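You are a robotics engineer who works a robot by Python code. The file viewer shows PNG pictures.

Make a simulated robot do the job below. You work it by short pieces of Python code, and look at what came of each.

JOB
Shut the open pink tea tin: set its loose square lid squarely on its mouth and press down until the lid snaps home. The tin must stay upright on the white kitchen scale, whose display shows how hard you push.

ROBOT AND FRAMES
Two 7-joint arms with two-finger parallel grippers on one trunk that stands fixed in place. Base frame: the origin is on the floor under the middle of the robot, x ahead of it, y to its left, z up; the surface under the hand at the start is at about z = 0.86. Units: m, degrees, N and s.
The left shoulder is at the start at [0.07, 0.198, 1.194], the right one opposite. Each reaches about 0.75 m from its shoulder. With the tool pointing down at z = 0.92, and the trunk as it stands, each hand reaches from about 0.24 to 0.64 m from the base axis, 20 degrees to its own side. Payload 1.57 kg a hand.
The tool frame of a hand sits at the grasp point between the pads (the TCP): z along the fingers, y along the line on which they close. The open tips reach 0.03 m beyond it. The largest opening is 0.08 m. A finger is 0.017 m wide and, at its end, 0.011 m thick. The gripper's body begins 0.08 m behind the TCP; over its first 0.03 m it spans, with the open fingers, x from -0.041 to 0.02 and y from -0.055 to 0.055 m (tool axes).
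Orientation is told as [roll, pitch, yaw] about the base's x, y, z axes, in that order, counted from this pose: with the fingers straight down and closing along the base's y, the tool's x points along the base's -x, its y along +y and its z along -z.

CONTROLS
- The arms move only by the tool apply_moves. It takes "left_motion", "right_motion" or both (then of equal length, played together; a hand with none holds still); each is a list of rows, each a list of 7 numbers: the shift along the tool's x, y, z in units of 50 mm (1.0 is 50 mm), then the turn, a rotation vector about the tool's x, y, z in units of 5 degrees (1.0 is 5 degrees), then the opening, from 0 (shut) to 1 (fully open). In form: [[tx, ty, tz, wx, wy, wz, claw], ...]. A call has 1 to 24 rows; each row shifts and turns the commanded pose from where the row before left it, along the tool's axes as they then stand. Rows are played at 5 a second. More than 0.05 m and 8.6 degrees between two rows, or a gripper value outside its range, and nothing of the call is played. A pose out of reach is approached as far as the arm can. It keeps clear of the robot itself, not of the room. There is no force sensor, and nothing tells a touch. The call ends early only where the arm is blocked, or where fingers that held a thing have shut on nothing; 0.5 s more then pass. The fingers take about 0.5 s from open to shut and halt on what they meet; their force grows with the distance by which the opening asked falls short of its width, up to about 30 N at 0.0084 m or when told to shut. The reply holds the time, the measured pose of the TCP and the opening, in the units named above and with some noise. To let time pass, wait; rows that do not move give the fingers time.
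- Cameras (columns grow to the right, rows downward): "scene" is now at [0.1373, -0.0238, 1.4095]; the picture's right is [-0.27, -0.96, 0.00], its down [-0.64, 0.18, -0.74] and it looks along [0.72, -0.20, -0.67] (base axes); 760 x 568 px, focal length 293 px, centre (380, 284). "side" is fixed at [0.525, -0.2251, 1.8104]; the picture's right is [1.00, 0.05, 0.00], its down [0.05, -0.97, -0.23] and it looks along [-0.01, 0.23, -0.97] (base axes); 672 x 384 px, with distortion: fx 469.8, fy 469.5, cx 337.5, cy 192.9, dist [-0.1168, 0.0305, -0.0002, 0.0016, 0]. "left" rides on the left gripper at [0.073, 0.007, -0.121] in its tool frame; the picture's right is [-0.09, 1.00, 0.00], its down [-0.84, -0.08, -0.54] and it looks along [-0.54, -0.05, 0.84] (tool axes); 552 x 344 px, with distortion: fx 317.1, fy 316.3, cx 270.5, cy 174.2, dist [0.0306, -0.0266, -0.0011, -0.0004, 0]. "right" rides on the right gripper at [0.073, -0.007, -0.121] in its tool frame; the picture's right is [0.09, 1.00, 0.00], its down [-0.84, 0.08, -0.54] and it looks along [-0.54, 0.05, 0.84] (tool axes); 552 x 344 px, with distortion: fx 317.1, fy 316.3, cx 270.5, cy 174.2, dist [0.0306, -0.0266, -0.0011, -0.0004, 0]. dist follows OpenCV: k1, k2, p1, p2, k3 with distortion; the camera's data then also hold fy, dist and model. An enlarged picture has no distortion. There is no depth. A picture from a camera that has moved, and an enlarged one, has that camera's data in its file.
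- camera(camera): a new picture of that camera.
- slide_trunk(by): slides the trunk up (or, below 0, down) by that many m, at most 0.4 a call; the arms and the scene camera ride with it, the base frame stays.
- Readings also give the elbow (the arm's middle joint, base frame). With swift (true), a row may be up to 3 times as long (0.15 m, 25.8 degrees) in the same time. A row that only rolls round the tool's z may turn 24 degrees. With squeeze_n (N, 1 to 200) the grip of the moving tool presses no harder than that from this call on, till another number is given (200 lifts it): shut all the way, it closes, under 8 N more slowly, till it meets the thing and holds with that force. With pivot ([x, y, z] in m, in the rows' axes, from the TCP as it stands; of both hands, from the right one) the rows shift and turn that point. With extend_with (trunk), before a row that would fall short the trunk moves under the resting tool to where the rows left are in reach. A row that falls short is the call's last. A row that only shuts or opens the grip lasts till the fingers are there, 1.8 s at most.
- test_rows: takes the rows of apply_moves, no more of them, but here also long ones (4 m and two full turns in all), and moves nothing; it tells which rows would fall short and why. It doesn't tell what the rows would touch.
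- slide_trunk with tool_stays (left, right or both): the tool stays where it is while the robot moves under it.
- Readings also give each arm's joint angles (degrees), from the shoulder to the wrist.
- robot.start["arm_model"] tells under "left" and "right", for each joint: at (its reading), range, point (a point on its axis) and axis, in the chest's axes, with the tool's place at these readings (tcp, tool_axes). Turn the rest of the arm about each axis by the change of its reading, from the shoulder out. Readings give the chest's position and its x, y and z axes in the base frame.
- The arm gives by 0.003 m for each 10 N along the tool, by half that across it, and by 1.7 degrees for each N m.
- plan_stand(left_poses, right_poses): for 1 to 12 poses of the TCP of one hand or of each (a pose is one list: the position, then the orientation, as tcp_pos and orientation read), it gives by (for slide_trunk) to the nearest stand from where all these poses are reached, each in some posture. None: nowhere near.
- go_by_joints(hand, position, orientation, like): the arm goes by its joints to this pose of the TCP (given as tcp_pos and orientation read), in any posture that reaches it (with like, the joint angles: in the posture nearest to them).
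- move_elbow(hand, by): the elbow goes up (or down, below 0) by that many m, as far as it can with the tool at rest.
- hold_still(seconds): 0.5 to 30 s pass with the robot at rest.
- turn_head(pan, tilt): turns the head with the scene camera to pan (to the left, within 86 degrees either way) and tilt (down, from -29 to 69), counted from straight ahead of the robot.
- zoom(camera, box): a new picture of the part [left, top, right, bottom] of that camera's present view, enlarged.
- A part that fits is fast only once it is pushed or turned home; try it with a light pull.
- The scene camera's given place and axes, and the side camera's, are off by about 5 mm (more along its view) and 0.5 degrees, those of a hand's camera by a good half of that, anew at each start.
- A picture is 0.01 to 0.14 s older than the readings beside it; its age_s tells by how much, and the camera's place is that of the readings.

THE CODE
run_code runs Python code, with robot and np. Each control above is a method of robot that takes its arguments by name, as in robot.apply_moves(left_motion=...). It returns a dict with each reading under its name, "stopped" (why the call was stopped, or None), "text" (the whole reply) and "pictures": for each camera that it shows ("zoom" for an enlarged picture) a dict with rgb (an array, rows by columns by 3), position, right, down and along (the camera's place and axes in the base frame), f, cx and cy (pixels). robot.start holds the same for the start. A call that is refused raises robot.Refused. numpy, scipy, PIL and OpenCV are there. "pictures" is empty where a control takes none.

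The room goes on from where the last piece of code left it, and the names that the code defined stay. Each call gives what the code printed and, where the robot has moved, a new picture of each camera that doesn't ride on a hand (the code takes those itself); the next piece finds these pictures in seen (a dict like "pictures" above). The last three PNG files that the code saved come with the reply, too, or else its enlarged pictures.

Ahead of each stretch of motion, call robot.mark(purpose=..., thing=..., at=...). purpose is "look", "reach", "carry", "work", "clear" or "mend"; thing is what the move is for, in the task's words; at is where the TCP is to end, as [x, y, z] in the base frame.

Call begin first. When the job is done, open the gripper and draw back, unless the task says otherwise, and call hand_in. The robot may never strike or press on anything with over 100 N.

Request:
begin()

```text
The code runs in /workdir/runs/start0.
time: 0.0
left_tcp_pos: [0.4497, 0.11, 1.1854]
left_orientation: [0.0, 0.1, 0.0]
left_grip_width: 0.0801
left_joint angles: [108.3, 32.4, -77.8, 72.5, -80.9, 115.2, -136.2]
left_elbow: [0.2816, 0.3092, 1.2707]
right_tcp_pos: [0.4499, -0.326, 1.1742]
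right_orientation: [0.0, 0.1, 0.0]
right_grip_width: 0.0798
right_joint angles: [116.8, 63.3, -86.8, 96.0, 105.9, -115.3, 36.6]
right_elbow: [0.1922, -0.4107, 1.2582]
trunk travel left (down, up): [-0.768, 0.172]
chest position: [0.004, -0.0008, 1.1941]
chest axes: [[1.0, -0.0002, -0.0028], [0.0002, 1.0, 0.0006], [0.0028, -0.0006, 1.0]]
head pan, tilt: [-15.4, 41.7]
at 0 s; pictures: scene, side
```

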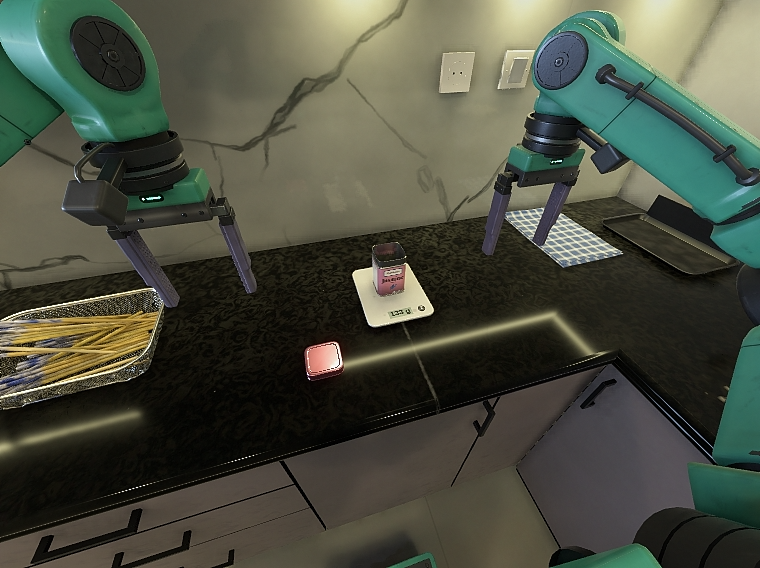

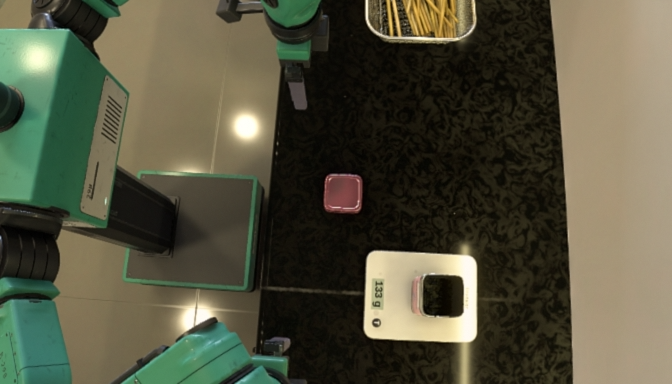

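```python
from PIL import Image
def sv(p,n): Image.fromarray(p['rgb']).save(n)
print(robot.start.keys())
print(robot.start['arm_model'])
Z={}
for n,c,b in [('s_tin','scene',[340,230,450,340]),('s_lid','scene',[290,325,360,395]),('d_tin','side',[355,235,490,355]),('d_lid','side',[308,158,378,228])]:
    r=robot.zoom(camera=c,box=b); p=r['pictures']['zoom']; Z[n]=p
    print(n,{k:(v if k!='rgb' else v.shape) for k,v in p.items()})
    sv(p,n+'.png')
```

```text
dict_keys(['stopped', 'text', 'time', 'left_tcp_pos', 'left_orientation', 'left_grip_width', 'left_joint angles', 'left_elbow', 'right_tcp_pos', 'right_orientation', 'right_grip_width', 'right_joint angles', 'right_elbow', 'trunk travel left (down, up)', 'chest position', 'chest axes', 'head pan, tilt', 'pictures', 'arm_model'])
{'left': {'at': [108.29, 32.42, -77.83, 72.51, -80.94, 115.23, -136.17], 'range': [[-66.0, 170.0], [-23.0, 147.0], [-147.0, 147.0], [2.0, 144.0], [-164.0, 164.0], [-115.0, 115.0], [-172.0, 172.0]], 'point': [[0.0666, 0.1343, 0.0004], [0.0666, 0.1991, 0.0004], [0.1267, 0.2393, 0.0204], [0.2787, 0.3102, 0.0772], [0.3557, 0.2742, 0.1204], [0.4422, 0.1114, 0.2036], [0.4425, 0.1114, 0.1486]], 'axis': [[0.0, -1.0, 0.0006], [-0.3165, 0.0006, 0.9486], [-0.8008, -0.5362, -0.2669], [0.4166, -0.1785, -0.8914], [-0.6511, 0.6257, -0.4296], [0.6921, 0.7218, 0.0022], [-0.0041, 0.0009, 1.0]], 'slides': [False, False, False, False, False, False, False], 'tcp': [0.4431, 0.1112, -0.0064], 'tool_axes': [[-1.0, -0.0006, -0.0041], [-0.0006, 1.0, -0.0009], [0.0041, -0.0009, -1.0]]}, 'right': {'at': [116.82, 63.3, -86.82, 95.97, 105.89, -115.29, 36.6], 'range': [[-66.0, 170.0], [-23.0, 147.0], [-147.0, 147.0], [2.0, 144.0], [-164.0, 164.0], [-115.0, 115.0], [-172.0, 172.0]], 'point': [[0.0666, -0.1328, 0.0006], [0.0666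, -0.1976, 0.0006], [0.0967, -0.2645, 0.0159], [0.1881, -0.4083, 0.0643], [0.2674, -0.3825, 0.1105], [0.442, -0.324, 0.1941], [0.4423, -0.324, 0.1391]], 'axis': [[0.0, -1.0, 0.0006], [0.4537, -0.0006, -0.8912], [0.4004, -0.8933, 0.2044], [-0.4971, -0.0243, 0.8674], [0.7239, 0.5394, 0.43], [0.5962, -0.8029, 0.0034], [0.0046, -0.0009, -1.0]], 'slides': [False, False, False, False, False, False, False], 'tcp': [0.443, -0.3241, -0.0159], 'tool_axes': [[-1.0, 0.0, -0.0046], [0.0, 1.0, -0.0009], [0.0046, -0.0009, -1.0]]}}
s_tin {'position': array([ 0.1373, -0.0238,  1.4095]), 'right': array([-2.657e-01, -9.641e-01,  1.000e-04]), 'down': array([-0.6438,  0.1773, -0.7444]), 'along': array([ 0.7176, -0.1979, -0.6678]), 'f': 1511.8, 'cx': 302.5, 'cy': 278.8, 'age_s': 0.038, 'rgb': (568, 760, 3)}
s_lid {'position': array([ 0.1373, -0.0238,  1.4095]), 'right': array([-2.657e-01, -9.641e-01,  1.000e-04]), 'down': array([-0.6438,  0.1773, -0.7444]), 'along': array([ 0.7176, -0.1979, -0.6678]), 'f': 2375.6, 'cx': 826.3, 'cy': -332.7, 'age_s': 0.038, 'rgb': (568, 760, 3)}
d_tin {'position': array([ 0.525 , -0.2251,  1.8104]), 'right': array([0.9987, 0.0513, 0.    ]), 'down': array([ 0.0499, -0.9715, -0.2318]), 'along': array([-0.0119,  0.2315, -0.9728]), 'f': 1451.8, 'cx': 67.4, 'cy': -130.3, 'age_s': 0.078, 'rgb': (384, 672, 3)}
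d_lid {'position': array([ 0.525 , -0.2251,  1.8104]), 'right': array([0.9987, 0.0513, 0.    ]), 'down': array([ 0.0499, -0.9715, -0.2318]), 'along': array([-0.0119,  0.2315, -0.9728]), 'f': 2573.3, 'cx': 305.7, 'cy': 191.4, 'age_s': 0.078, 'rgb': (384, 672, 3)}
at 0 s; pictures: s_lid.png, d_tin.png, d_lid.png
```

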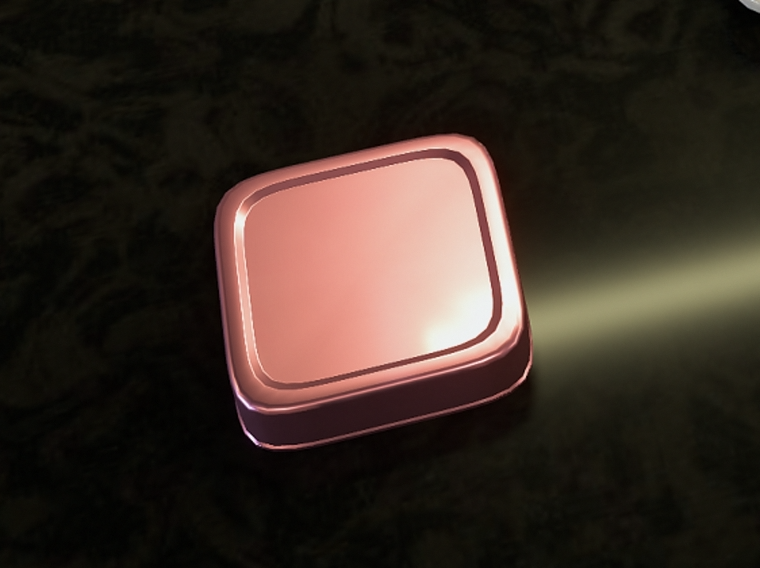

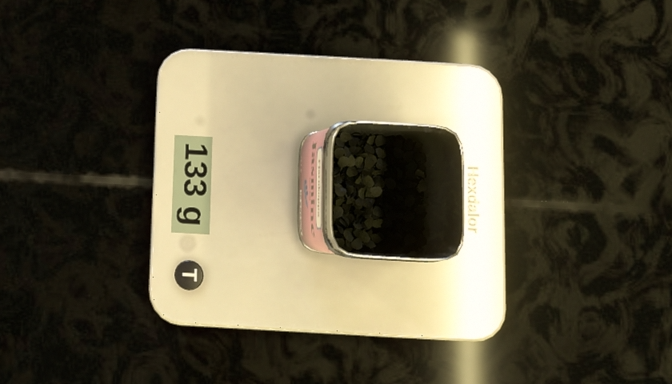

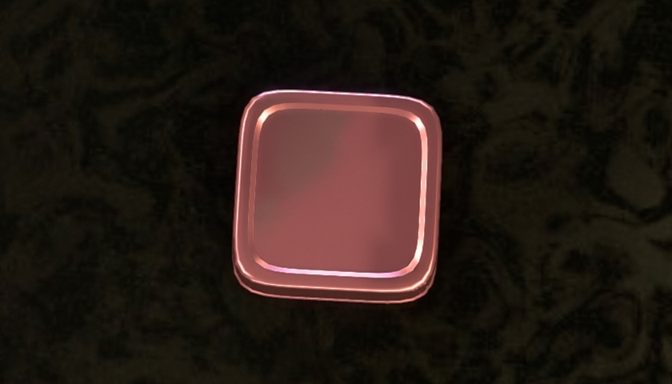

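```python
for n,c,b in [('s_tin2','scene',[360,235,420,305]),('d_tin2','side',[402,262,476,328])]:
    r=robot.zoom(camera=c,box=b); p=r['pictures']['zoom']; Z[n]=p
    print(n,{k:(v if k!='rgb' else v.shape) for k,v in p.items()})
    sv(p,n+'.png')
sv(Z['s_tin'],'s_tin.png')
```

```text
s_tin2 {'position': array([ 0.1373, -0.0238,  1.4095]), 'right': array([-2.657e-01, -9.641e-01,  1.000e-04]), 'down': array([-0.6438,  0.1773, -0.7444]), 'along': array([ 0.7176, -0.1979, -0.6678]), 'f': 2375.6, 'cx': 298.9, 'cy': 397.6, 'age_s': 0.038, 'rgb': (568, 760, 3)}
d_tin2 {'position': array([ 0.525 , -0.2251,  1.8104]), 'right': array([0.9987, 0.0513, 0.    ]), 'down': array([ 0.0499, -0.9715, -0.2318]), 'along': array([-0.0119,  0.2315, -0.9728]), 'f': 2642.6, 'cx': -242.8, 'cy': -391.0, 'age_s': 0.078, 'rgb': (384, 672, 3)}
at 0 s; pictures: s_tin2.png, d_tin2.png, s_tin.png
```

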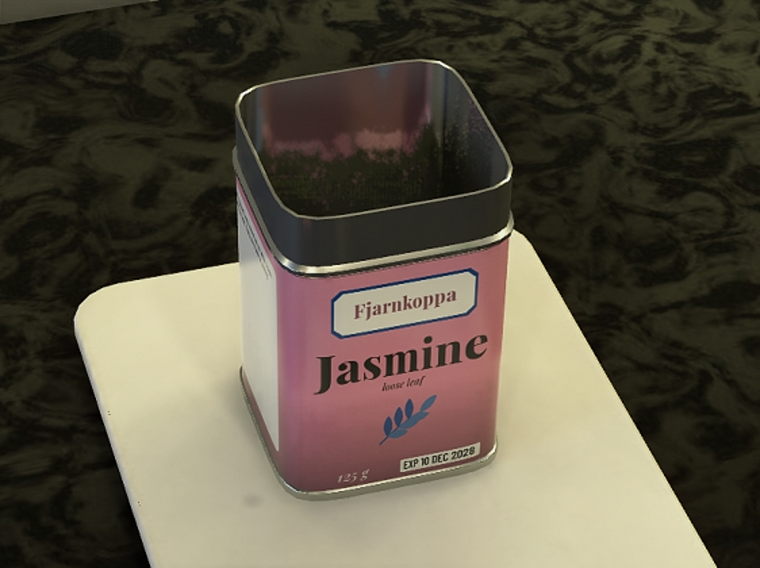

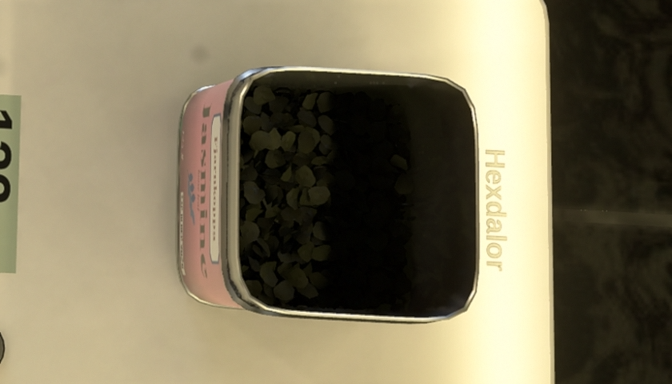

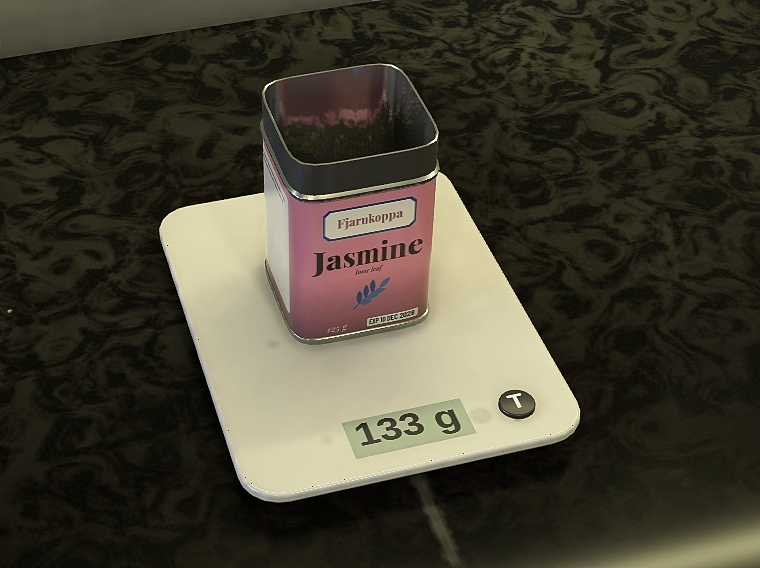

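```python
import cv2
from scipy.optimize import least_squares
from scipy.spatial.transform import Rotation as R
def ray(p,u,v):
    d=np.array(p['right'])*(u-p['cx'])/p['f']+np.array(p['down'])*(v-p['cy'])/p['f']+np.array(p['along'])
    return np.array(p['position']),d/np.linalg.norm(d)
def onz(p,u,v,z):
    o,d=ray(p,u,v); return o+d*(z-o[2])/d[2]
def tri(*a):
    A=np.zeros((3,3));b=np.zeros(3);rs=[]
    for p,u,v in a:
        o,d=ray(p,u,v);M=np.eye(3)-np.outer(d,d);A+=M;b+=M@o;rs.append((o,M))
    x=np.linalg.solve(A,b); return x,[round(float(np.linalg.norm(M@(x-o))),4) for o,M in rs]
def proj(p,X):
    X=np.atleast_2d(X)-np.array(p['position']); z=X@np.array(p['along'])
    return np.stack([p['cx']+p['f']*(X@np.array(p['right']))/z,p['cy']+p['f']*(X@np.array(p['down']))/z],1)
def sdf(P,cx,cy,yaw,w,r):
    c,s=np.cos(np.radians(yaw)),np.sin(np.radians(yaw))
    x=(P[:,0]-cx)*c+(P[:,1]-cy)*s; y=-(P[:,0]-cx)*s+(P[:,1]-cy)*c
    qx=abs(x)-(w/2-r); qy=abs(y)-(w/2-r)
    return np.hypot(np.maximum(qx,0),np.maximum(qy,0))+np.minimum(np.maximum(qx,qy),0)-r
def fitsq(p,pts,z):
    P=np.array([onz(p,u,v,z) for u,v in pts]); m=P.mean(0)
    s=least_squares(lambda q:sdf(P,*q)*1000,[m[0],m[1],0,0.07,0.012],x_scale=[.01,.01,1,.01,.01])
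    return np.round(s.x,4),round(float(np.std(s.fun)),2)
print(tri((Z['s_lid'],368,268),(Z['d_lid'],339,191)))
print(tri((Z['s_tin2'],372,135),(Z['d_tin2'],359,194)))
print('T',tri((Z['s_tin'],516,401),(Z['d_tin'],189,275)))
print('disp',tri((Z['s_tin'],342,422),(Z['d_tin'],212,137)),tri((Z['s_tin'],476,432),(Z['d_tin'],171,231)))
rim_s=[(238,100),(250,89),(300,77),(350,68),(415,60),(440,62),(460,80),(485,120),(508,160),(510,178),(495,188),(450,197),(400,207),(330,217),(300,216),(282,203),(262,165),(245,128)]
rim_d=[(241,110),(240,200),(240,270),(250,300),(275,313),(350,318),(430,321),(462,311),(477,280),(478,200),(477,125),(467,92),(440,78),(360,72),(290,68),(255,77)]
for z in [0.96,0.97,0.98,0.99,1.0]:
    print(z,fitsq(Z['s_tin2'],rim_s,z),fitsq(Z['d_tin2'],rim_d,z))
lid_s=[(216,215),(240,182),(330,156),(430,135),(470,137),(492,165),(510,250),(524,320),(512,348),(480,362),(380,387),(290,409),(255,408),(233,385),(224,300)]
lid_d=[(242,115),(265,93),(340,93),(410,97),(433,106),(441,130),(438,200),(435,265),(425,285),(400,291),(330,288),(265,284),(243,275),(234,250),(237,190)]
for z in [0.87,0.88,0.89]:
    print(z,fitsq(Z['s_lid'],lid_s,z),fitsq(Z['d_lid'],lid_d,z))
```

```text
(array([ 5.25436219e-01, -7.91087597e-04,  8.62517493e-01]), [0.0021, 0.0021])
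(array([ 0.7078668 , -0.2033467 ,  0.98194129]), [0.0011, 0.0011])
T (array([ 0.60178092, -0.25851399,  0.8719643 ]), [0.0016, 0.0016])
disp (array([ 0.61398475, -0.17325163,  0.86876821]), [0.0018, 0.0018]) (array([ 0.58960136, -0.23292776,  0.87006038]), [0.002, 0.002])
0.96 (array([ 0.7363, -0.2134,  0.491 ,  0.0762,  0.0133]), 0.37) (array([ 0.713 , -0.2016, -0.2309,  0.0749,  0.013 ]), 0.37)
0.97 (array([ 0.723 , -0.2091,  0.491 ,  0.0745,  0.013 ]), 0.36) (array([ 0.7108, -0.2019, -0.2309,  0.074 ,  0.0128]), 0.36)
0.98 (array([ 0.7097, -0.2049,  0.491 ,  0.0729,  0.0127]), 0.36) (array([ 0.7086, -0.2022, -0.2309,  0.0731,  0.0127]), 0.36)
0.99 (array([ 0.6963, -0.2007,  0.491 ,  0.0712,  0.0124]), 0.35) (array([ 0.7063, -0.2024, -0.2309,  0.0722,  0.0125]), 0.35)
1.0 (array([ 0.683 , -0.1965,  0.491 ,  0.0695,  0.0121]), 0.34) (array([ 0.7041, -0.2027, -0.2309,  0.0714,  0.0124]), 0.35)
0.87 (array([ 0.5204, -0.0029,  0.3827,  0.075 ,  0.0127]), 0.25) (array([ 5.256e-01, -1.000e-04,  5.340e-02,  7.530e-02,  1.170e-02]), 0.25)
0.88 (array([ 0.5133, -0.0033,  0.3827,  0.0736,  0.0125]), 0.25) (array([ 0.5256, -0.0025,  0.0534,  0.0745,  0.0116]), 0.25)
0.89 (array([ 0.5062, -0.0037,  0.3827,  0.0722,  0.0123]), 0.24) (array([ 0.5256, -0.0049,  0.0534,  0.0737,  0.0115]), 0.24)
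at 0 s; pictures: none, as the robot has not moved
```

```python
for c in ['left','right']:
    r=robot.camera(camera=c); p=r['pictures'][c]; Z[c+'0']=p
    print({k:(v if k!='rgb' else v.shape) for k,v in p.items()})
    print(proj(p,[[0.525,0,0.865],[0.708,-0.203,0.98]]))
    Image.fromarray(p['rgb']).resize((1104,688),Image.LANCZOS).save(c+'0.png')
```

```text
{'position': array([0.3766, 0.1169, 1.3054]), 'right': array([ 9.180e-02,  9.958e-01, -1.000e-04]), 'down': array([ 0.8381, -0.0772,  0.54  ]), 'along': array([ 0.5377, -0.0496, -0.8417]), 'f': 317.1, 'cx': 270.5, 'cy': 174.2, 'fy': 316.3, 'dist': array([ 0.0306, -0.0266, -0.0011, -0.0004,  0.    ]), 'model': 'radial', 'age_s': 0.031, 'rgb': (344, 552, 3)}
[[199.09731925 101.63294984]
 [ 75.27200287 260.07458319]]
{'position': array([ 0.377 , -0.3313,  1.2967]), 'right': array([-9.220e-02,  9.958e-01,  3.000e-04]), 'down': array([0.8376, 0.0774, 0.5409]), 'along': array([ 0.5386,  0.0501, -0.8411]), 'f': 317.1, 'cx': 270.5, 'cy': 174.2, 'fy': 316.3, 'dist': array([ 0.0306, -0.0266, -0.0011, -0.0004,  0.    ]), 'model': 'radial', 'age_s': 0.026, 'rgb': (344, 552, 3)}
[[488.70396047 116.29053411]
 [338.79288368 255.65619394]]
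at 0 s; pictures: left0.png, right0.png
```

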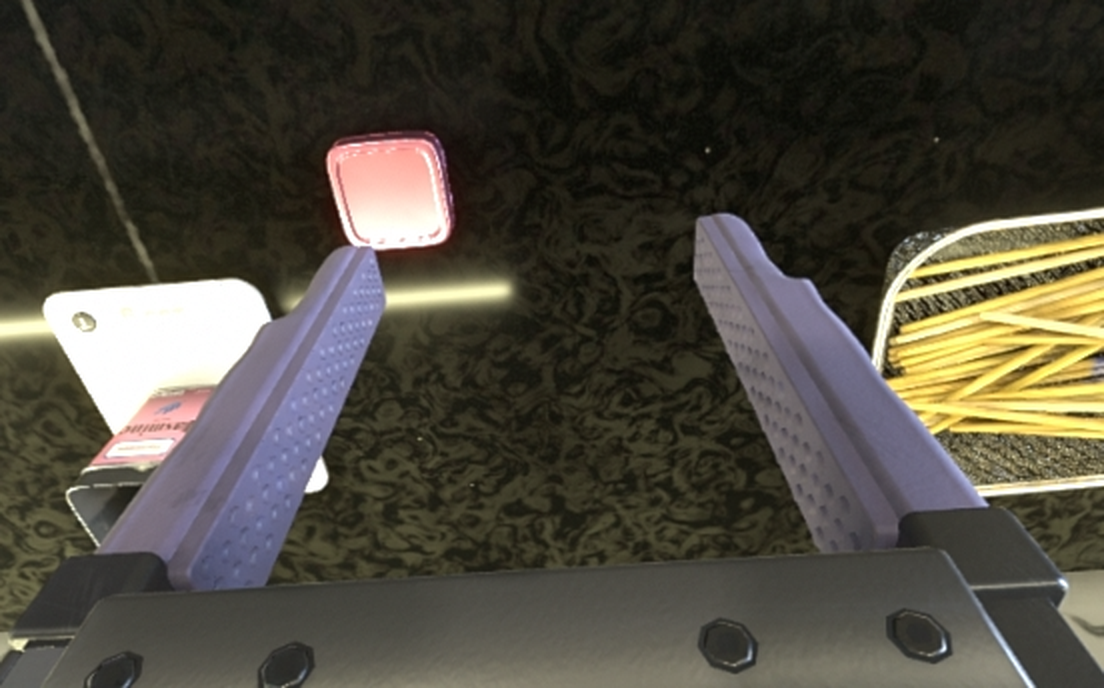

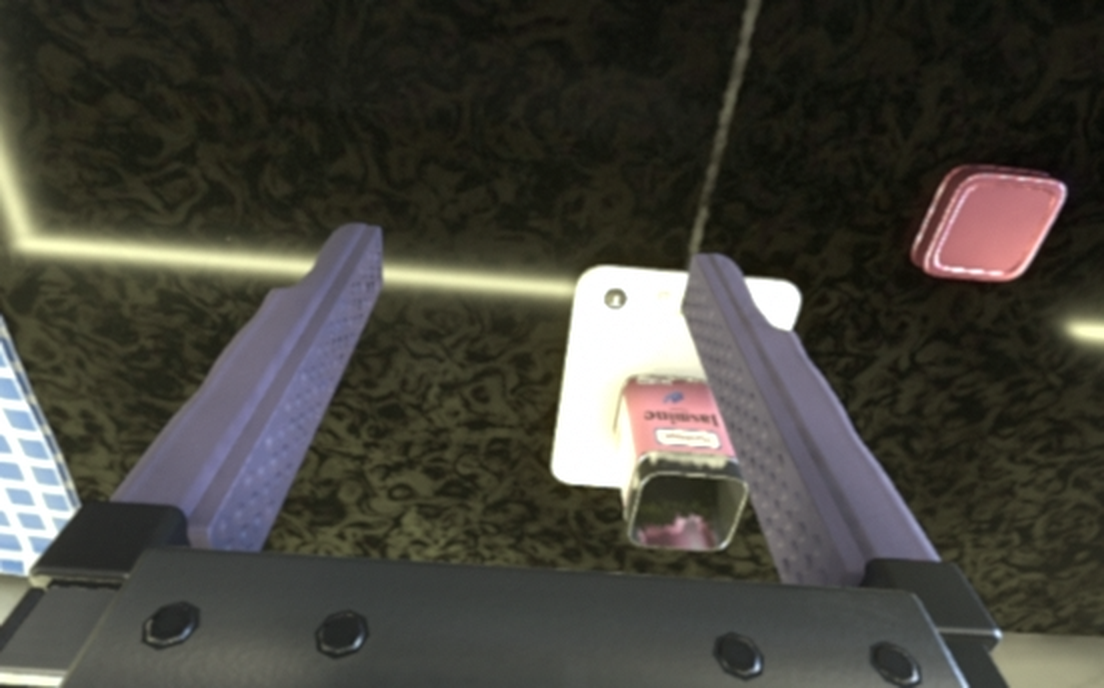

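```python
for n,c,b in [('l_lid','left',[145,55,245,135]),('r_lid','right',[445,72,545,150]),('r_tin','right',[275,175,405,285])]:
    r=robot.zoom(camera=c,box=b); p=r['pictures']['zoom']; Z[n]=p
    print(n,{k:(v if k!='rgb' else v.shape) for k,v in p.items()})
    sv(p,n+'.png')
```

```text
l_lid {'position': array([0.3766, 0.1169, 1.3054]), 'right': array([ 9.180e-02,  9.958e-01, -1.000e-04]), 'down': array([ 0.8381, -0.0772,  0.54  ]), 'along': array([ 0.5377, -0.0496, -0.8417]), 'f': 1377.0, 'cx': 602.0, 'cy': 516.2, 'age_s': 0.031, 'rgb': (347, 552, 3)}
r_lid {'position': array([ 0.377 , -0.3313,  1.2967]), 'right': array([-9.220e-02,  9.958e-01,  3.000e-04]), 'down': array([0.8376, 0.0774, 0.5409]), 'along': array([ 0.5386,  0.0501, -0.8411]), 'f': 1415.1, 'cx': -719.0, 'cy': 452.9, 'age_s': 0.026, 'rgb': (347, 552, 3)}
r_tin {'position': array([ 0.377 , -0.3313,  1.2967]), 'right': array([-9.220e-02,  9.958e-01,  3.000e-04]), 'down': array([0.8376, 0.0774, 0.5409]), 'along': array([ 0.5386,  0.0501, -0.8411]), 'f': 998.8, 'cx': 57.9, 'cy': -2.7, 'age_s': 0.026, 'rgb': (347, 552, 3)}
at 0 s; pictures: l_lid.png, r_lid.png, r_tin.png
```

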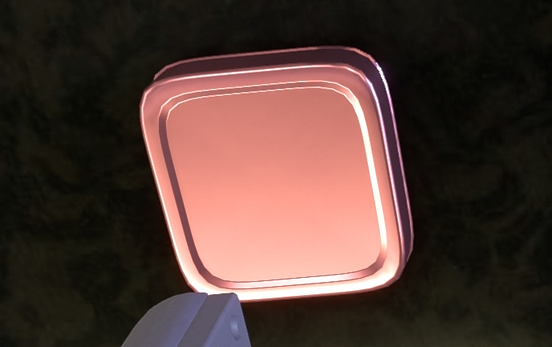

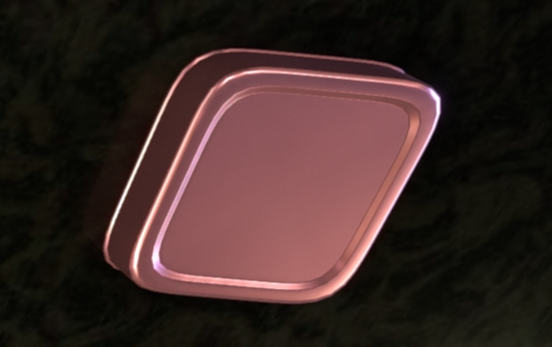

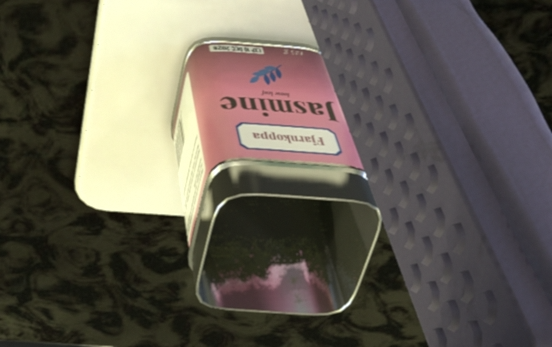

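```python
cams=['scene','side','left','right']
def adj(p,d):
    M=np.array([p['right'],p['down'],p['along']]).T
    M2=M@R.from_rotvec(np.radians(d[3:])).as_matrix()
    q=dict(p); q['position']=np.array(p['position'])+M@(d[:3]/1000); q['right'],q['down'],q['along']=M2.T
    return q
camof={'s':0,'d':1,'l':2,'r':3}
obs=[('s_lid','lt',lid_s),('d_lid','lt',lid_d),('s_tin2','tt',rim_s),('d_tin2','tt',rim_d),
('l_lid','lt',[(140,105),(152,83),(200,73),(300,65),(345,65),(368,80),(385,150),(403,250),(398,275),(375,290),(300,297),(255,301),(180,262),(160,190)]),
('r_lid','lt',[(222,78),(250,69),(330,72),(410,80),(435,90),(440,110),(400,195),(355,275),(330,297),(300,303),(220,298),(160,293),(135,280),(137,250),(170,175),(200,110)]),
('l_lid','lb',[(165,66),(200,57),(270,51),(330,46),(360,50),(382,72),(398,150),(412,235)]),
('r_lid','lb',[(390,66),(310,55),(230,49),(200,57),(180,75),(140,160),(107,240),(108,262)]),
('s_lid','lb',[(250,440),(275,449),(380,425),(480,401),(515,387),(531,365)]),
('d_lid','lb',[(245,289),(270,297),(330,301),(400,303),(422,296)]),
('r_tin','tt',[(218,207),(240,196),(300,198),(360,202),(378,210),(381,225),(366,265),(350,305),(330,314),(270,312),(215,309),(199,299),(198,280),(208,240)])]
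feats=[[('s_tin',516,401),('d_tin',189,275)],[('s_tin',342,422),('d_tin',212,137)],[('s_tin',476,432),('d_tin',171,231)]]
sig=np.array([[4,4,7,.4,.4,.4],[4,4,7,.4,.4,.4],[2,2,3,.25,.25,.25],[2,2,3,.25,.25,.25]])
def res(q):
    D=q[:24].reshape(4,6); L=q[24:31]; T=q[31:37]; out=[(D/sig).ravel()]
    for n,k,pts in obs:
        p=adj(Z[n],D[camof[n[0]]])
        z={'lt':L[5],'lb':L[6],'tt':T[5]}[k]; m=L[:5] if k[0]=='l' else T[:5]
        out.append(sdf(np.array([onz(p,u,v,z) for u,v in pts]),*m)*1000/0.5)
    for f in feats:
        a=[(adj(Z[n],D[camof[n[0]]]),u,v) for n,u,v in f]; X,_=tri(*a)
        for p,u,v in a: out.append((proj(p,X)[0]-[u,v])/1.5)
    return np.concatenate(out)
q0=np.r_[np.zeros(24),0.525,0,0,0.075,0.012,0.865,0.847,0.708,-0.203,0,0.073,0.012,0.98]
s=least_squares(res,q0,x_scale=np.r_[sig.ravel(),[.003,.003,.5,.001,.001,.003,.003,.003,.003,.5,.001,.001,.003]])
np.set_printoptions(suppress=True,precision=4,linewidth=150)
print(s.x[:24].reshape(4,6)); print(s.x[24:31],s.x[31:37],np.std(s.fun)); print(np.sqrt(np.diag(np.linalg.inv(s.jac.T@s.jac)))[24:])
for th in [20,25,30,35,40,45]:
    a=np.radians(th); off=-0.022*np.array([np.sin(a),0,-np.cos(a)])
    P=[list(np.array(c)+off)+[0,-th,0] for c in [(0.525,0,0.858),(0.708,-0.203,1.02),(0.708,-0.203,0.965)]]
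    print(th,robot.plan_stand(right_poses=P)['text'])
```

```text
[[-1.2615 -1.2576 -2.2689  0.1067  0.0427  0.3202]
 [-2.124   0.8704  4.4649  0.1302 -0.3318  0.041 ]
 [-0.2553  0.3945  2.066  -0.1493 -0.0542 -0.2032]
 [ 0.2386 -0.017  -1.6478 -0.0303 -0.0096 -0.0776]]
[ 0.5179 -0.0016  0.2214  0.0746  0.0125  0.8788  0.8611] [ 0.6976 -0.2009  0.096   0.0715  0.0126  0.9924] 0.7445460940952687
[0.0023 0.0019 0.2554 0.0005 0.0004 0.0038 0.0039 0.003  0.0018 0.3515 0.0005 0.0005 0.0031]
20 by: None
25 by: None
30 by: None
35 by: 0.0
40 by: 0.0
45 by: 0.0
at 0 s; pictures: scene, side
```

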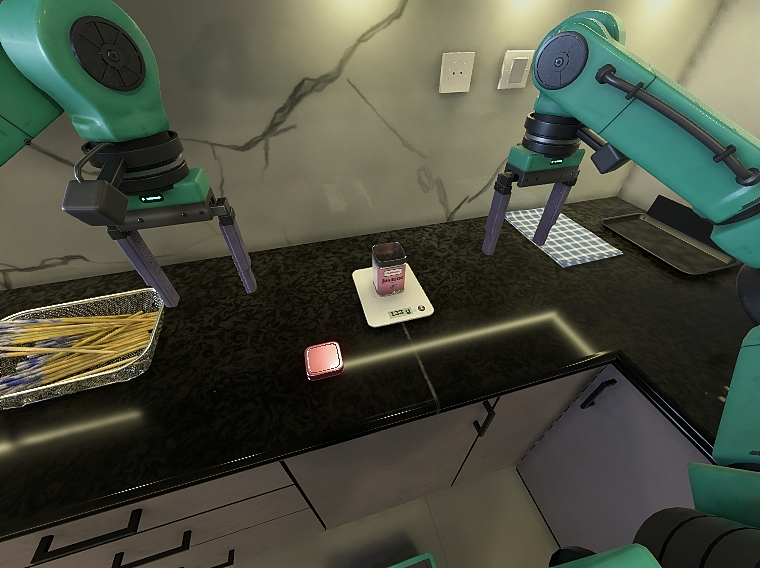

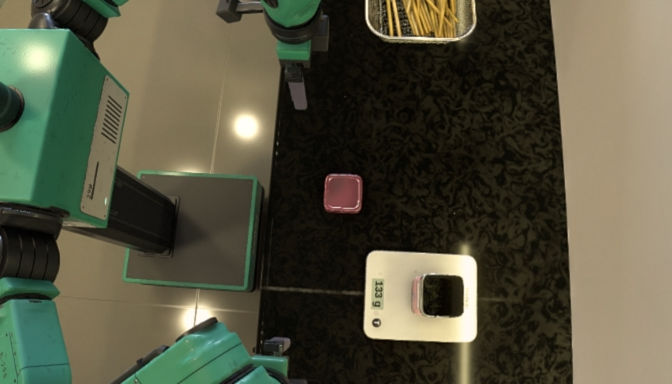

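```python
S0=s.x.copy()
R0=np.diag([-1.,1,-1])
def rot(o): return R.from_euler('xyz',o,degrees=True).as_matrix()@R0
def rows_from(p0,M0,poses):
    rows=[];p=np.array(p0);M=M0
    for q,N,g in poses:
        t=M.T@(np.array(q)-p)/0.05; w=np.degrees(R.from_matrix(M.T@N).as_rotvec())/5
        rows.append([*map(float,t),*map(float,w),float(g)]); p=np.array(q);M=N
    return rows
def line(p0,M0,p1,M1,n,g,ease=True):
    rv=R.from_matrix(M0.T@M1).as_rotvec(); out=[]
    for i in range(1,n+1):
        t=i/n
        if ease: t=t*t*(3-2*t)
        out.append((np.array(p0)+(np.array(p1)-p0)*t,M0@R.from_rotvec(rv*t).as_matrix(),g))
    return out
cp=np.array(robot.start['right_tcp_pos']); cM=rot(robot.start['right_orientation'])
for th in [33,36,40]:
    M=rot([0,-th,0.2]); off=-0.022*M[:,2]
    W=[np.array(c)+off for c in [(0.518,-0.002,0.91),(0.518,-0.002,0.873),(0.52,-0.03,0.92),(0.60,-0.17,1.03),(0.70,-0.201,1.03),(0.70,-0.201,0.975)]]
    print(th,robot.test_rows(right_motion=rows_from(cp,cM,[(w,M,1) for w in W]))['text'])
```

```text
33 every row is in reach
36 every row is in reach
40 every row is in reach
at 0 s; pictures: scene, side
```

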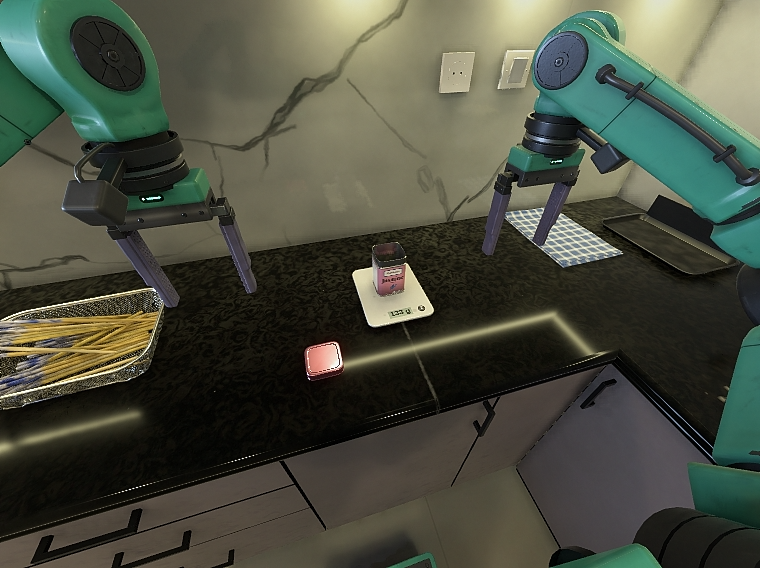

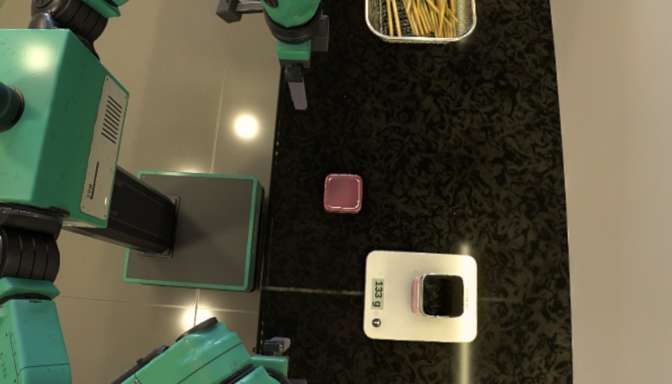

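```python
def show(r):
    print({k:r[k] for k in ['stopped','time','right_tcp_pos','right_orientation','right_grip_width','right_joint angles','chest position']})
def play(poses,**k):
    global cp,cM,last
    r=robot.apply_moves(right_motion=rows_from(cp,cM,poses),**k)
    cp,cM=np.array(poses[-1][0]),poses[-1][1]; last=r; show(r); return r
def zm(n,c,X,h,w=None):
    p=robot.camera(camera=c)['pictures'][c]; u,v=proj(p,X)[0]; w=w or h*p['rgb'].shape[1]/p['rgb'].shape[0]
    H,W=p['rgb'].shape[:2]
    r=robot.zoom(camera=c,box=[int(max(0,u-w)),int(max(0,v-h)),int(min(W,u+w)),int(min(H,v+h))]); q=r['pictures']['zoom']
    q['tcp']=np.array(r.get('right_tcp_pos',[0,0,0])); q['ori']=r.get('right_orientation'); Z[n]=q; sv(q,n+'.png'); return q
MG=rot([0,-36,0.2]); pre=np.array([0.503,-0.002,0.928])
robot.mark(purpose='reach',thing='square lid',at=[0.505,-0.002,0.893])
r=play(line(cp,cM,pre,MG,14,1))
zm('r_lid1','right',[0.518,-0.002,0.885],110); zm('l_lid1','left',[0.518,-0.002,0.885],50); zm('d_lid1','side',[0.518,-0.002,0.885],35);
```

```text
{'stopped': None, 'time': 3.8, 'right_tcp_pos': [0.5016, -0.0013, 0.9306], 'right_orientation': [-0.1, -35.7, 0.1], 'right_grip_width': 0.0798, 'right_joint angles': [85.4, 25.2, -110.2, 112.7, 39.6, -75.1, 101.4], 'chest position': [0.0037, 0.0006, 1.1942]}
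at 4 s; pictures: scene, side, r_lid1.png, l_lid1.png, d_lid1.png
```

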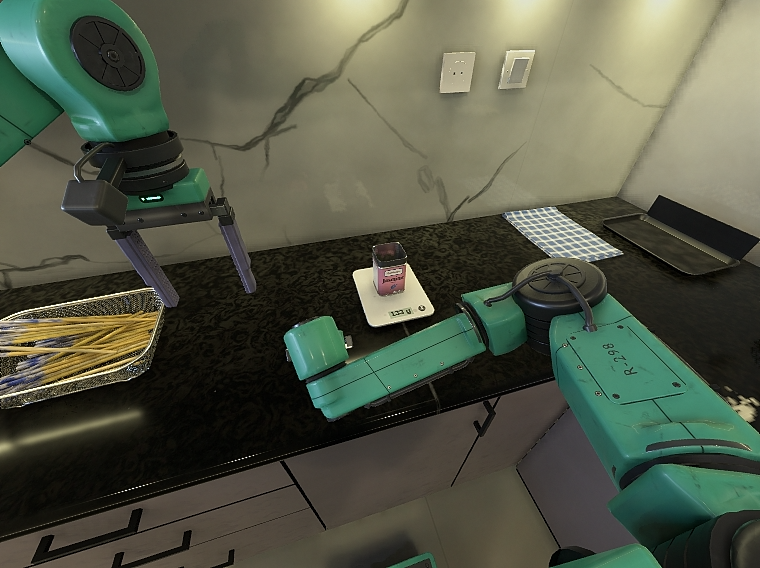

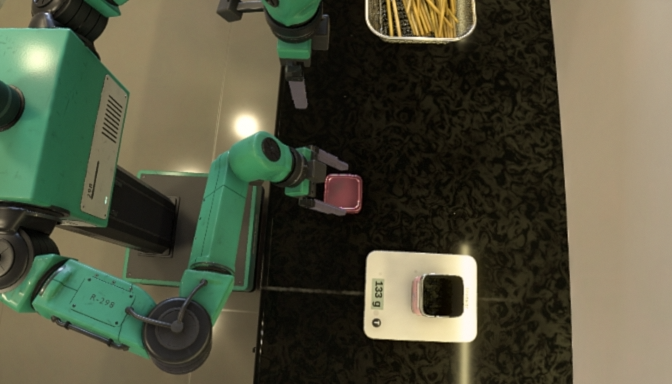

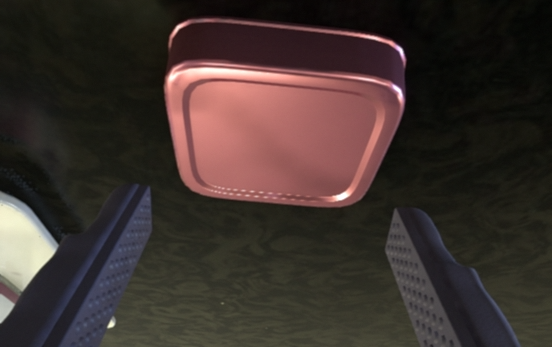

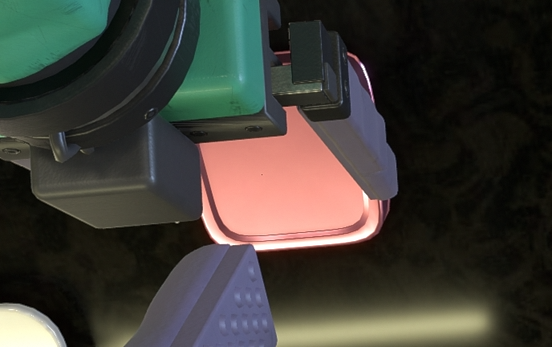

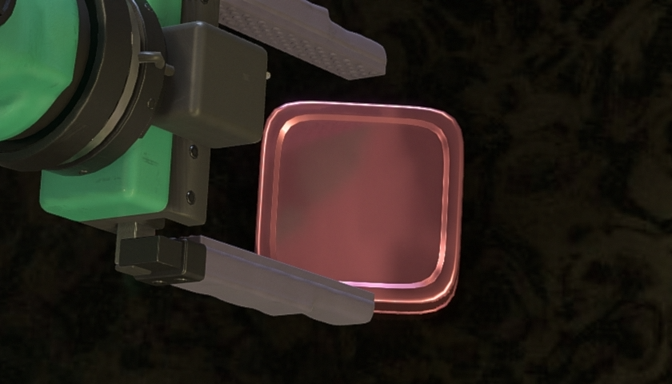

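```python
r=robot.camera(camera='right'); print(r['text'])
tp=np.array(last['right_tcp_pos']); tM=rot(last['right_orientation'])
tips=np.array([[x,y,0.03] for y in (-0.04,0.04) for x in (0.0085,-0.0085)])
W=tp+tips@tM.T
D=S0[:24].reshape(4,6)
for n in ['r_lid1','d_lid1','l_lid1']:
    print(n,proj(Z[n],W).round(1).tolist(),proj(adj(Z[n],D[camof[n[0]]]),W).round(1).tolist())
print({k:v for k,v in Z['r_lid1'].items() if k!='rgb'})
Image.fromarray(Z['r_lid1']['rgb']).resize((1656,1041),Image.BICUBIC).point(lambda v:255*(v/255)**0.7).save('big.png')
```

```text
taken
r_lid1 [[151.2, 182.5], [153.3, 230.4], [400.2, 204.3], [388.8, 249.9]] [[151.9, 183.1], [153.9, 230.6], [398.4, 205.0], [387.2, 250.2]]
d_lid1 [[318.5, 289.9], [357.0, 286.2], [329.7, 77.3], [367.5, 71.5]] [[339.3, 293.7], [378.0, 290.0], [350.2, 80.1], [388.3, 74.2]]
l_lid1 [[163.3, 182.3], [165.8, 225.9], [369.1, 163.6], [372.1, 207.6]] [[163.9, 175.8], [166.3, 219.7], [370.8, 157.7], [373.6, 202.0]]
{'position': array([ 0.374 , -0.0078,  0.9858]), 'right': array([-0.0769,  0.9955, -0.0555]), 'down': array([0.3611, 0.0797, 0.9291]), 'along': array([ 0.9294,  0.0514, -0.3656]), 'f': 499.2, 'cx': 275.7, 'cy': 281.4, 'age_s': 0.043, 'tcp': array([0, 0, 0]), 'ori': None}
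at 4 s; pictures: big.png
```

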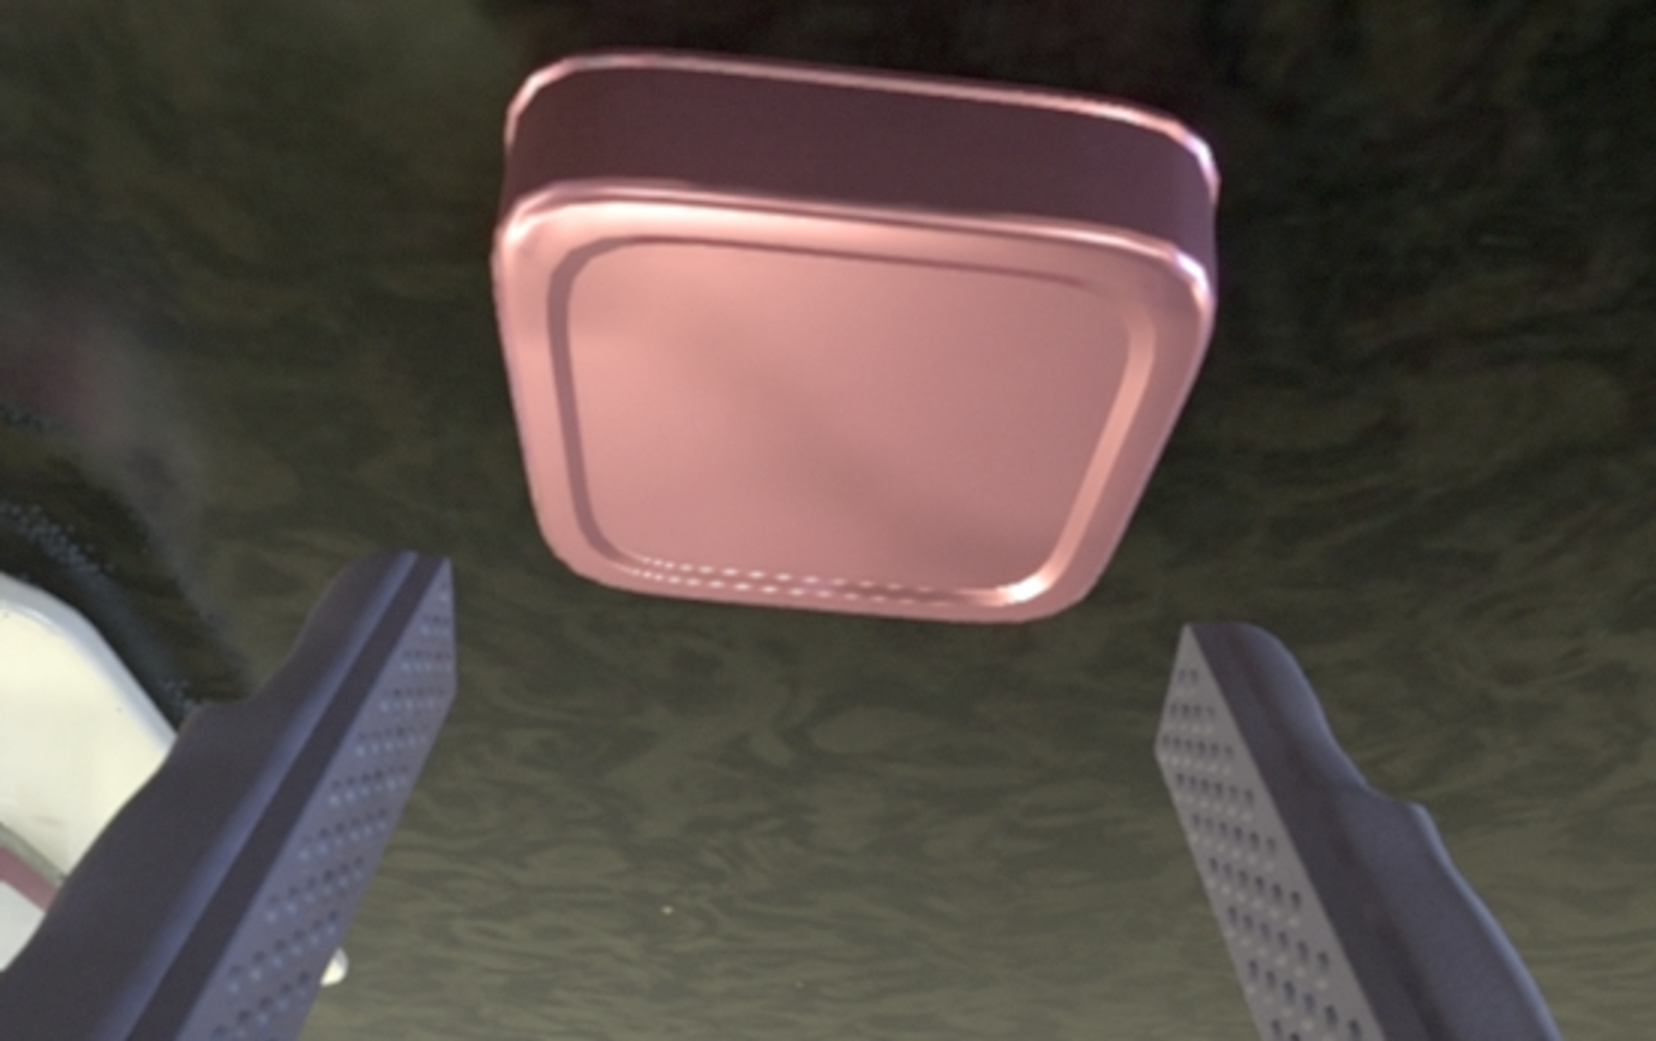

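```python
def d3(l,k=3): return [((u+.5)/k-.5,(v+.5)/k-.5) for u,v in l]
obs+= [('r_lid1','lt',d3([(494,270),(515,400),(535,510),(575,571),(640,594),(820,609),(1010,622),(1085,597),(1150,460),(1205,330),(1190,255),(1120,228),(860,203),(620,183),(540,193)])),
('r_lid1','lb',d3([(515,98),(560,62),(640,52),(860,71),(1090,96),(1180,120),(1212,152)]))]
known=[('r_lid1',tp,tM,list(zip(tips,d3([(447,559),(456,690),(1187,624),(1155,753)]))),1.0),
       ('d_lid1',tp,tM,[(tips[2],(349,79)),(tips[3],(386,73)),(tips[1],(374,292))],2.0)]
def res2(q):
    out=[res(q[:37])]; D=q[:24].reshape(4,6)
    for n,tp_,tM_,l,sg in known:
        p=adj(Z[n],D[camof[n[0]]])
        for X,uv in l:
            X=np.array([np.sign(X[0])*q[37],X[1],q[38]])
            out.append((proj(p,tp_+tM_@X)[0]-uv)/sg)
    out.append([(q[38]-0.03)/0.0005])
    return np.concatenate(out)
xs=np.r_[sig.ravel(),[.003,.003,.5,.001,.001,.003,.003,.003,.003,.5,.001,.001,.003],.001,.001]
s=least_squares(res2,np.r_[S0,0.008,0.03],x_scale=xs); S1=s.x.copy()
print(s.x[:24].reshape(4,6)); print(s.x[24:31],s.x[31:37],s.x[37:],np.std(s.fun)); print(np.sqrt(np.diag(np.linalg.inv(s.jac.T@s.jac)))[24:])
for i in range(4):
    p=robot.camera(camera='right')['pictures']['right']; print(p['position'],p['along'],p['right'])
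```

```text
[[-2.2287 -0.8598 -2.3856  0.1591  0.0614  0.3733]
 [-2.4498  1.7514  3.5351  0.216  -0.252   0.0005]
 [ 0.3046  0.6423  2.4117 -0.1893  0.0112 -0.2058]
 [ 1.613  -0.3643 -2.7028 -0.0886 -0.1979  0.0378]]
[ 0.5189 -0.0008  0.2596  0.0748  0.0126  0.8781  0.8608] [ 0.6989 -0.2006  0.0504  0.0717  0.0126  0.9919] [0.008  0.0298] 0.7720736467721135
[0.0005 0.0002 0.2124 0.0002 0.0003 0.0005 0.0005 0.0009 0.0005 0.3237 0.0002 0.0005 0.001  0.0002 0.0005]
[ 0.374  -0.0078  0.9858] [ 0.9294  0.0514 -0.3656] [-0.0769  0.9955 -0.0555]
[ 0.374  -0.0078  0.9858] [ 0.9294  0.0514 -0.3656] [-0.0769  0.9955 -0.0555]
[ 0.374  -0.0078  0.9858] [ 0.9294  0.0514 -0.3656] [-0.0769  0.9955 -0.0555]
[ 0.374  -0.0078  0.9858] [ 0.9294  0.0514 -0.3656] [-0.0769  0.9955 -0.0555]
at 4 s; pictures: none, as the robot has not moved
```

```python
g=cp+np.array([0.0044,0.0005,-0.037])
r=play(line(cp,cM,g,rot([0,-36,0.3]),5,1))
q=zm('r_lid2','right',[0.519,-0.001,0.872],100); print(q['position'],q['along']); zm('d_lid2','side',[0.518,-0.002,0.885],35); zm('l_lid2','left',[0.518,-0.002,0.875],50);
P2=(np.array(r['right_tcp_pos']),rot(r['right_orientation']))
```

```text
{'stopped': None, 'time': 5.3, 'right_tcp_pos': [0.505, -0.0009, 0.9031], 'right_orientation': [1.6, -36.7, -0.7], 'right_grip_width': 0.0798, 'right_joint angles': [82.8, 24.2, -113.5, 108.7, 35.1, -70.5, 103.7], 'chest position': [-0.001, -0.0005, 1.1951]}
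[ 0.3752 -0.0083  0.9561] [ 0.9346  0.0604 -0.3507]
at 5 s; pictures: scene, side, r_lid2.png, d_lid2.png, l_lid2.png
```

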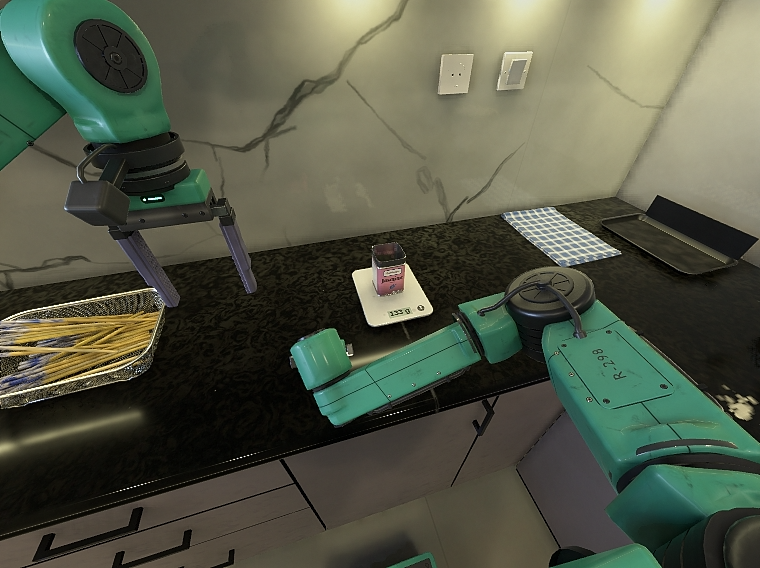

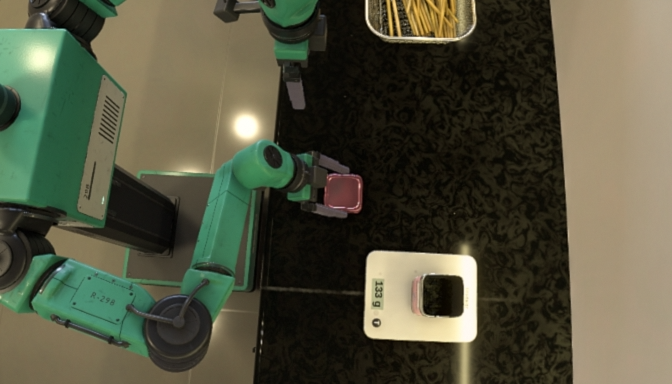

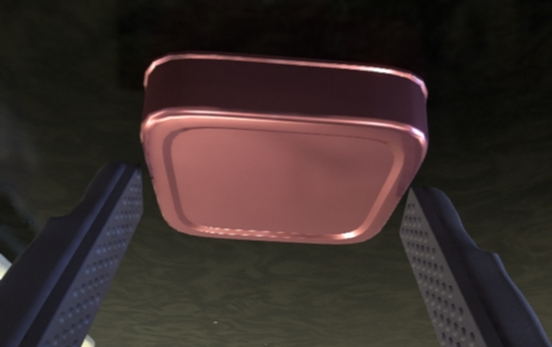

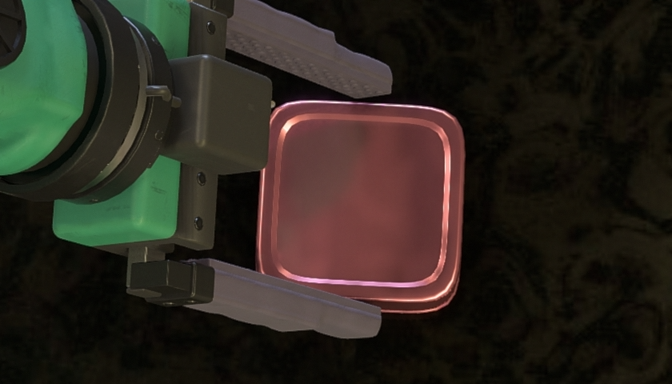

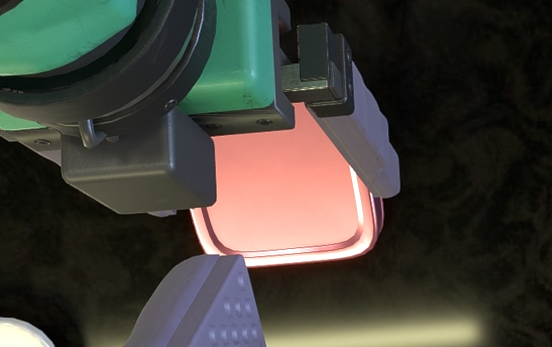

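```python
print(last['text'])
W=P2[0]+tips@P2[1].T; print(W)
a=zm('ra','right',W[0],30); b=zm('rb','right',W[2],30); c=zm('lc','left',W[2],29)
for n in ['ra','rb','lc']:
    Image.fromarray(Z[n]['rgb']).resize((1104,694),Image.BICUBIC).point(lambda v:255*(v/255)**0.7).save(n+'.png')
```

```text
time: 5.3
left_tcp_pos: [0.4483, 0.1096, 1.1858]
left_orientation: [0.1, 0.0, 0.0]
left_grip_width: 0.0801
left_joint angles: [108.2, 32.2, -78.0, 71.9, -81.1, 115.2, -136.6]
left_elbow: [0.2856, 0.3069, 1.2691]
right_tcp_pos: [0.505, -0.0009, 0.9031]
right_orientation: [1.6, -36.7, -0.7]
right_grip_width: 0.0798
right_joint angles: [82.8, 24.2, -113.5, 108.7, 35.1, -70.5, 103.7]
right_elbow: [0.3041, -0.2753, 1.1573]
right joints allow a turn about the tool's z of: [130.0, -300.0]
trunk travel left (down, up): [-0.768, 0.172]
chest position: [-0.001, -0.0005, 1.1951]
chest axes: [[1.0, -0.0002, 0.001], [0.0002, 1.0, 0.0008], [-0.001, -0.0008, 1.0]]
head pan, tilt: [-15.4, 41.7]
[[ 0.5163 -0.0402  0.8731]
 [ 0.5299 -0.0404  0.8832]
 [ 0.5159  0.0398  0.8749]
 [ 0.5296  0.0396  0.885 ]]
at 5 s; pictures: ra.png, rb.png, lc.png
```

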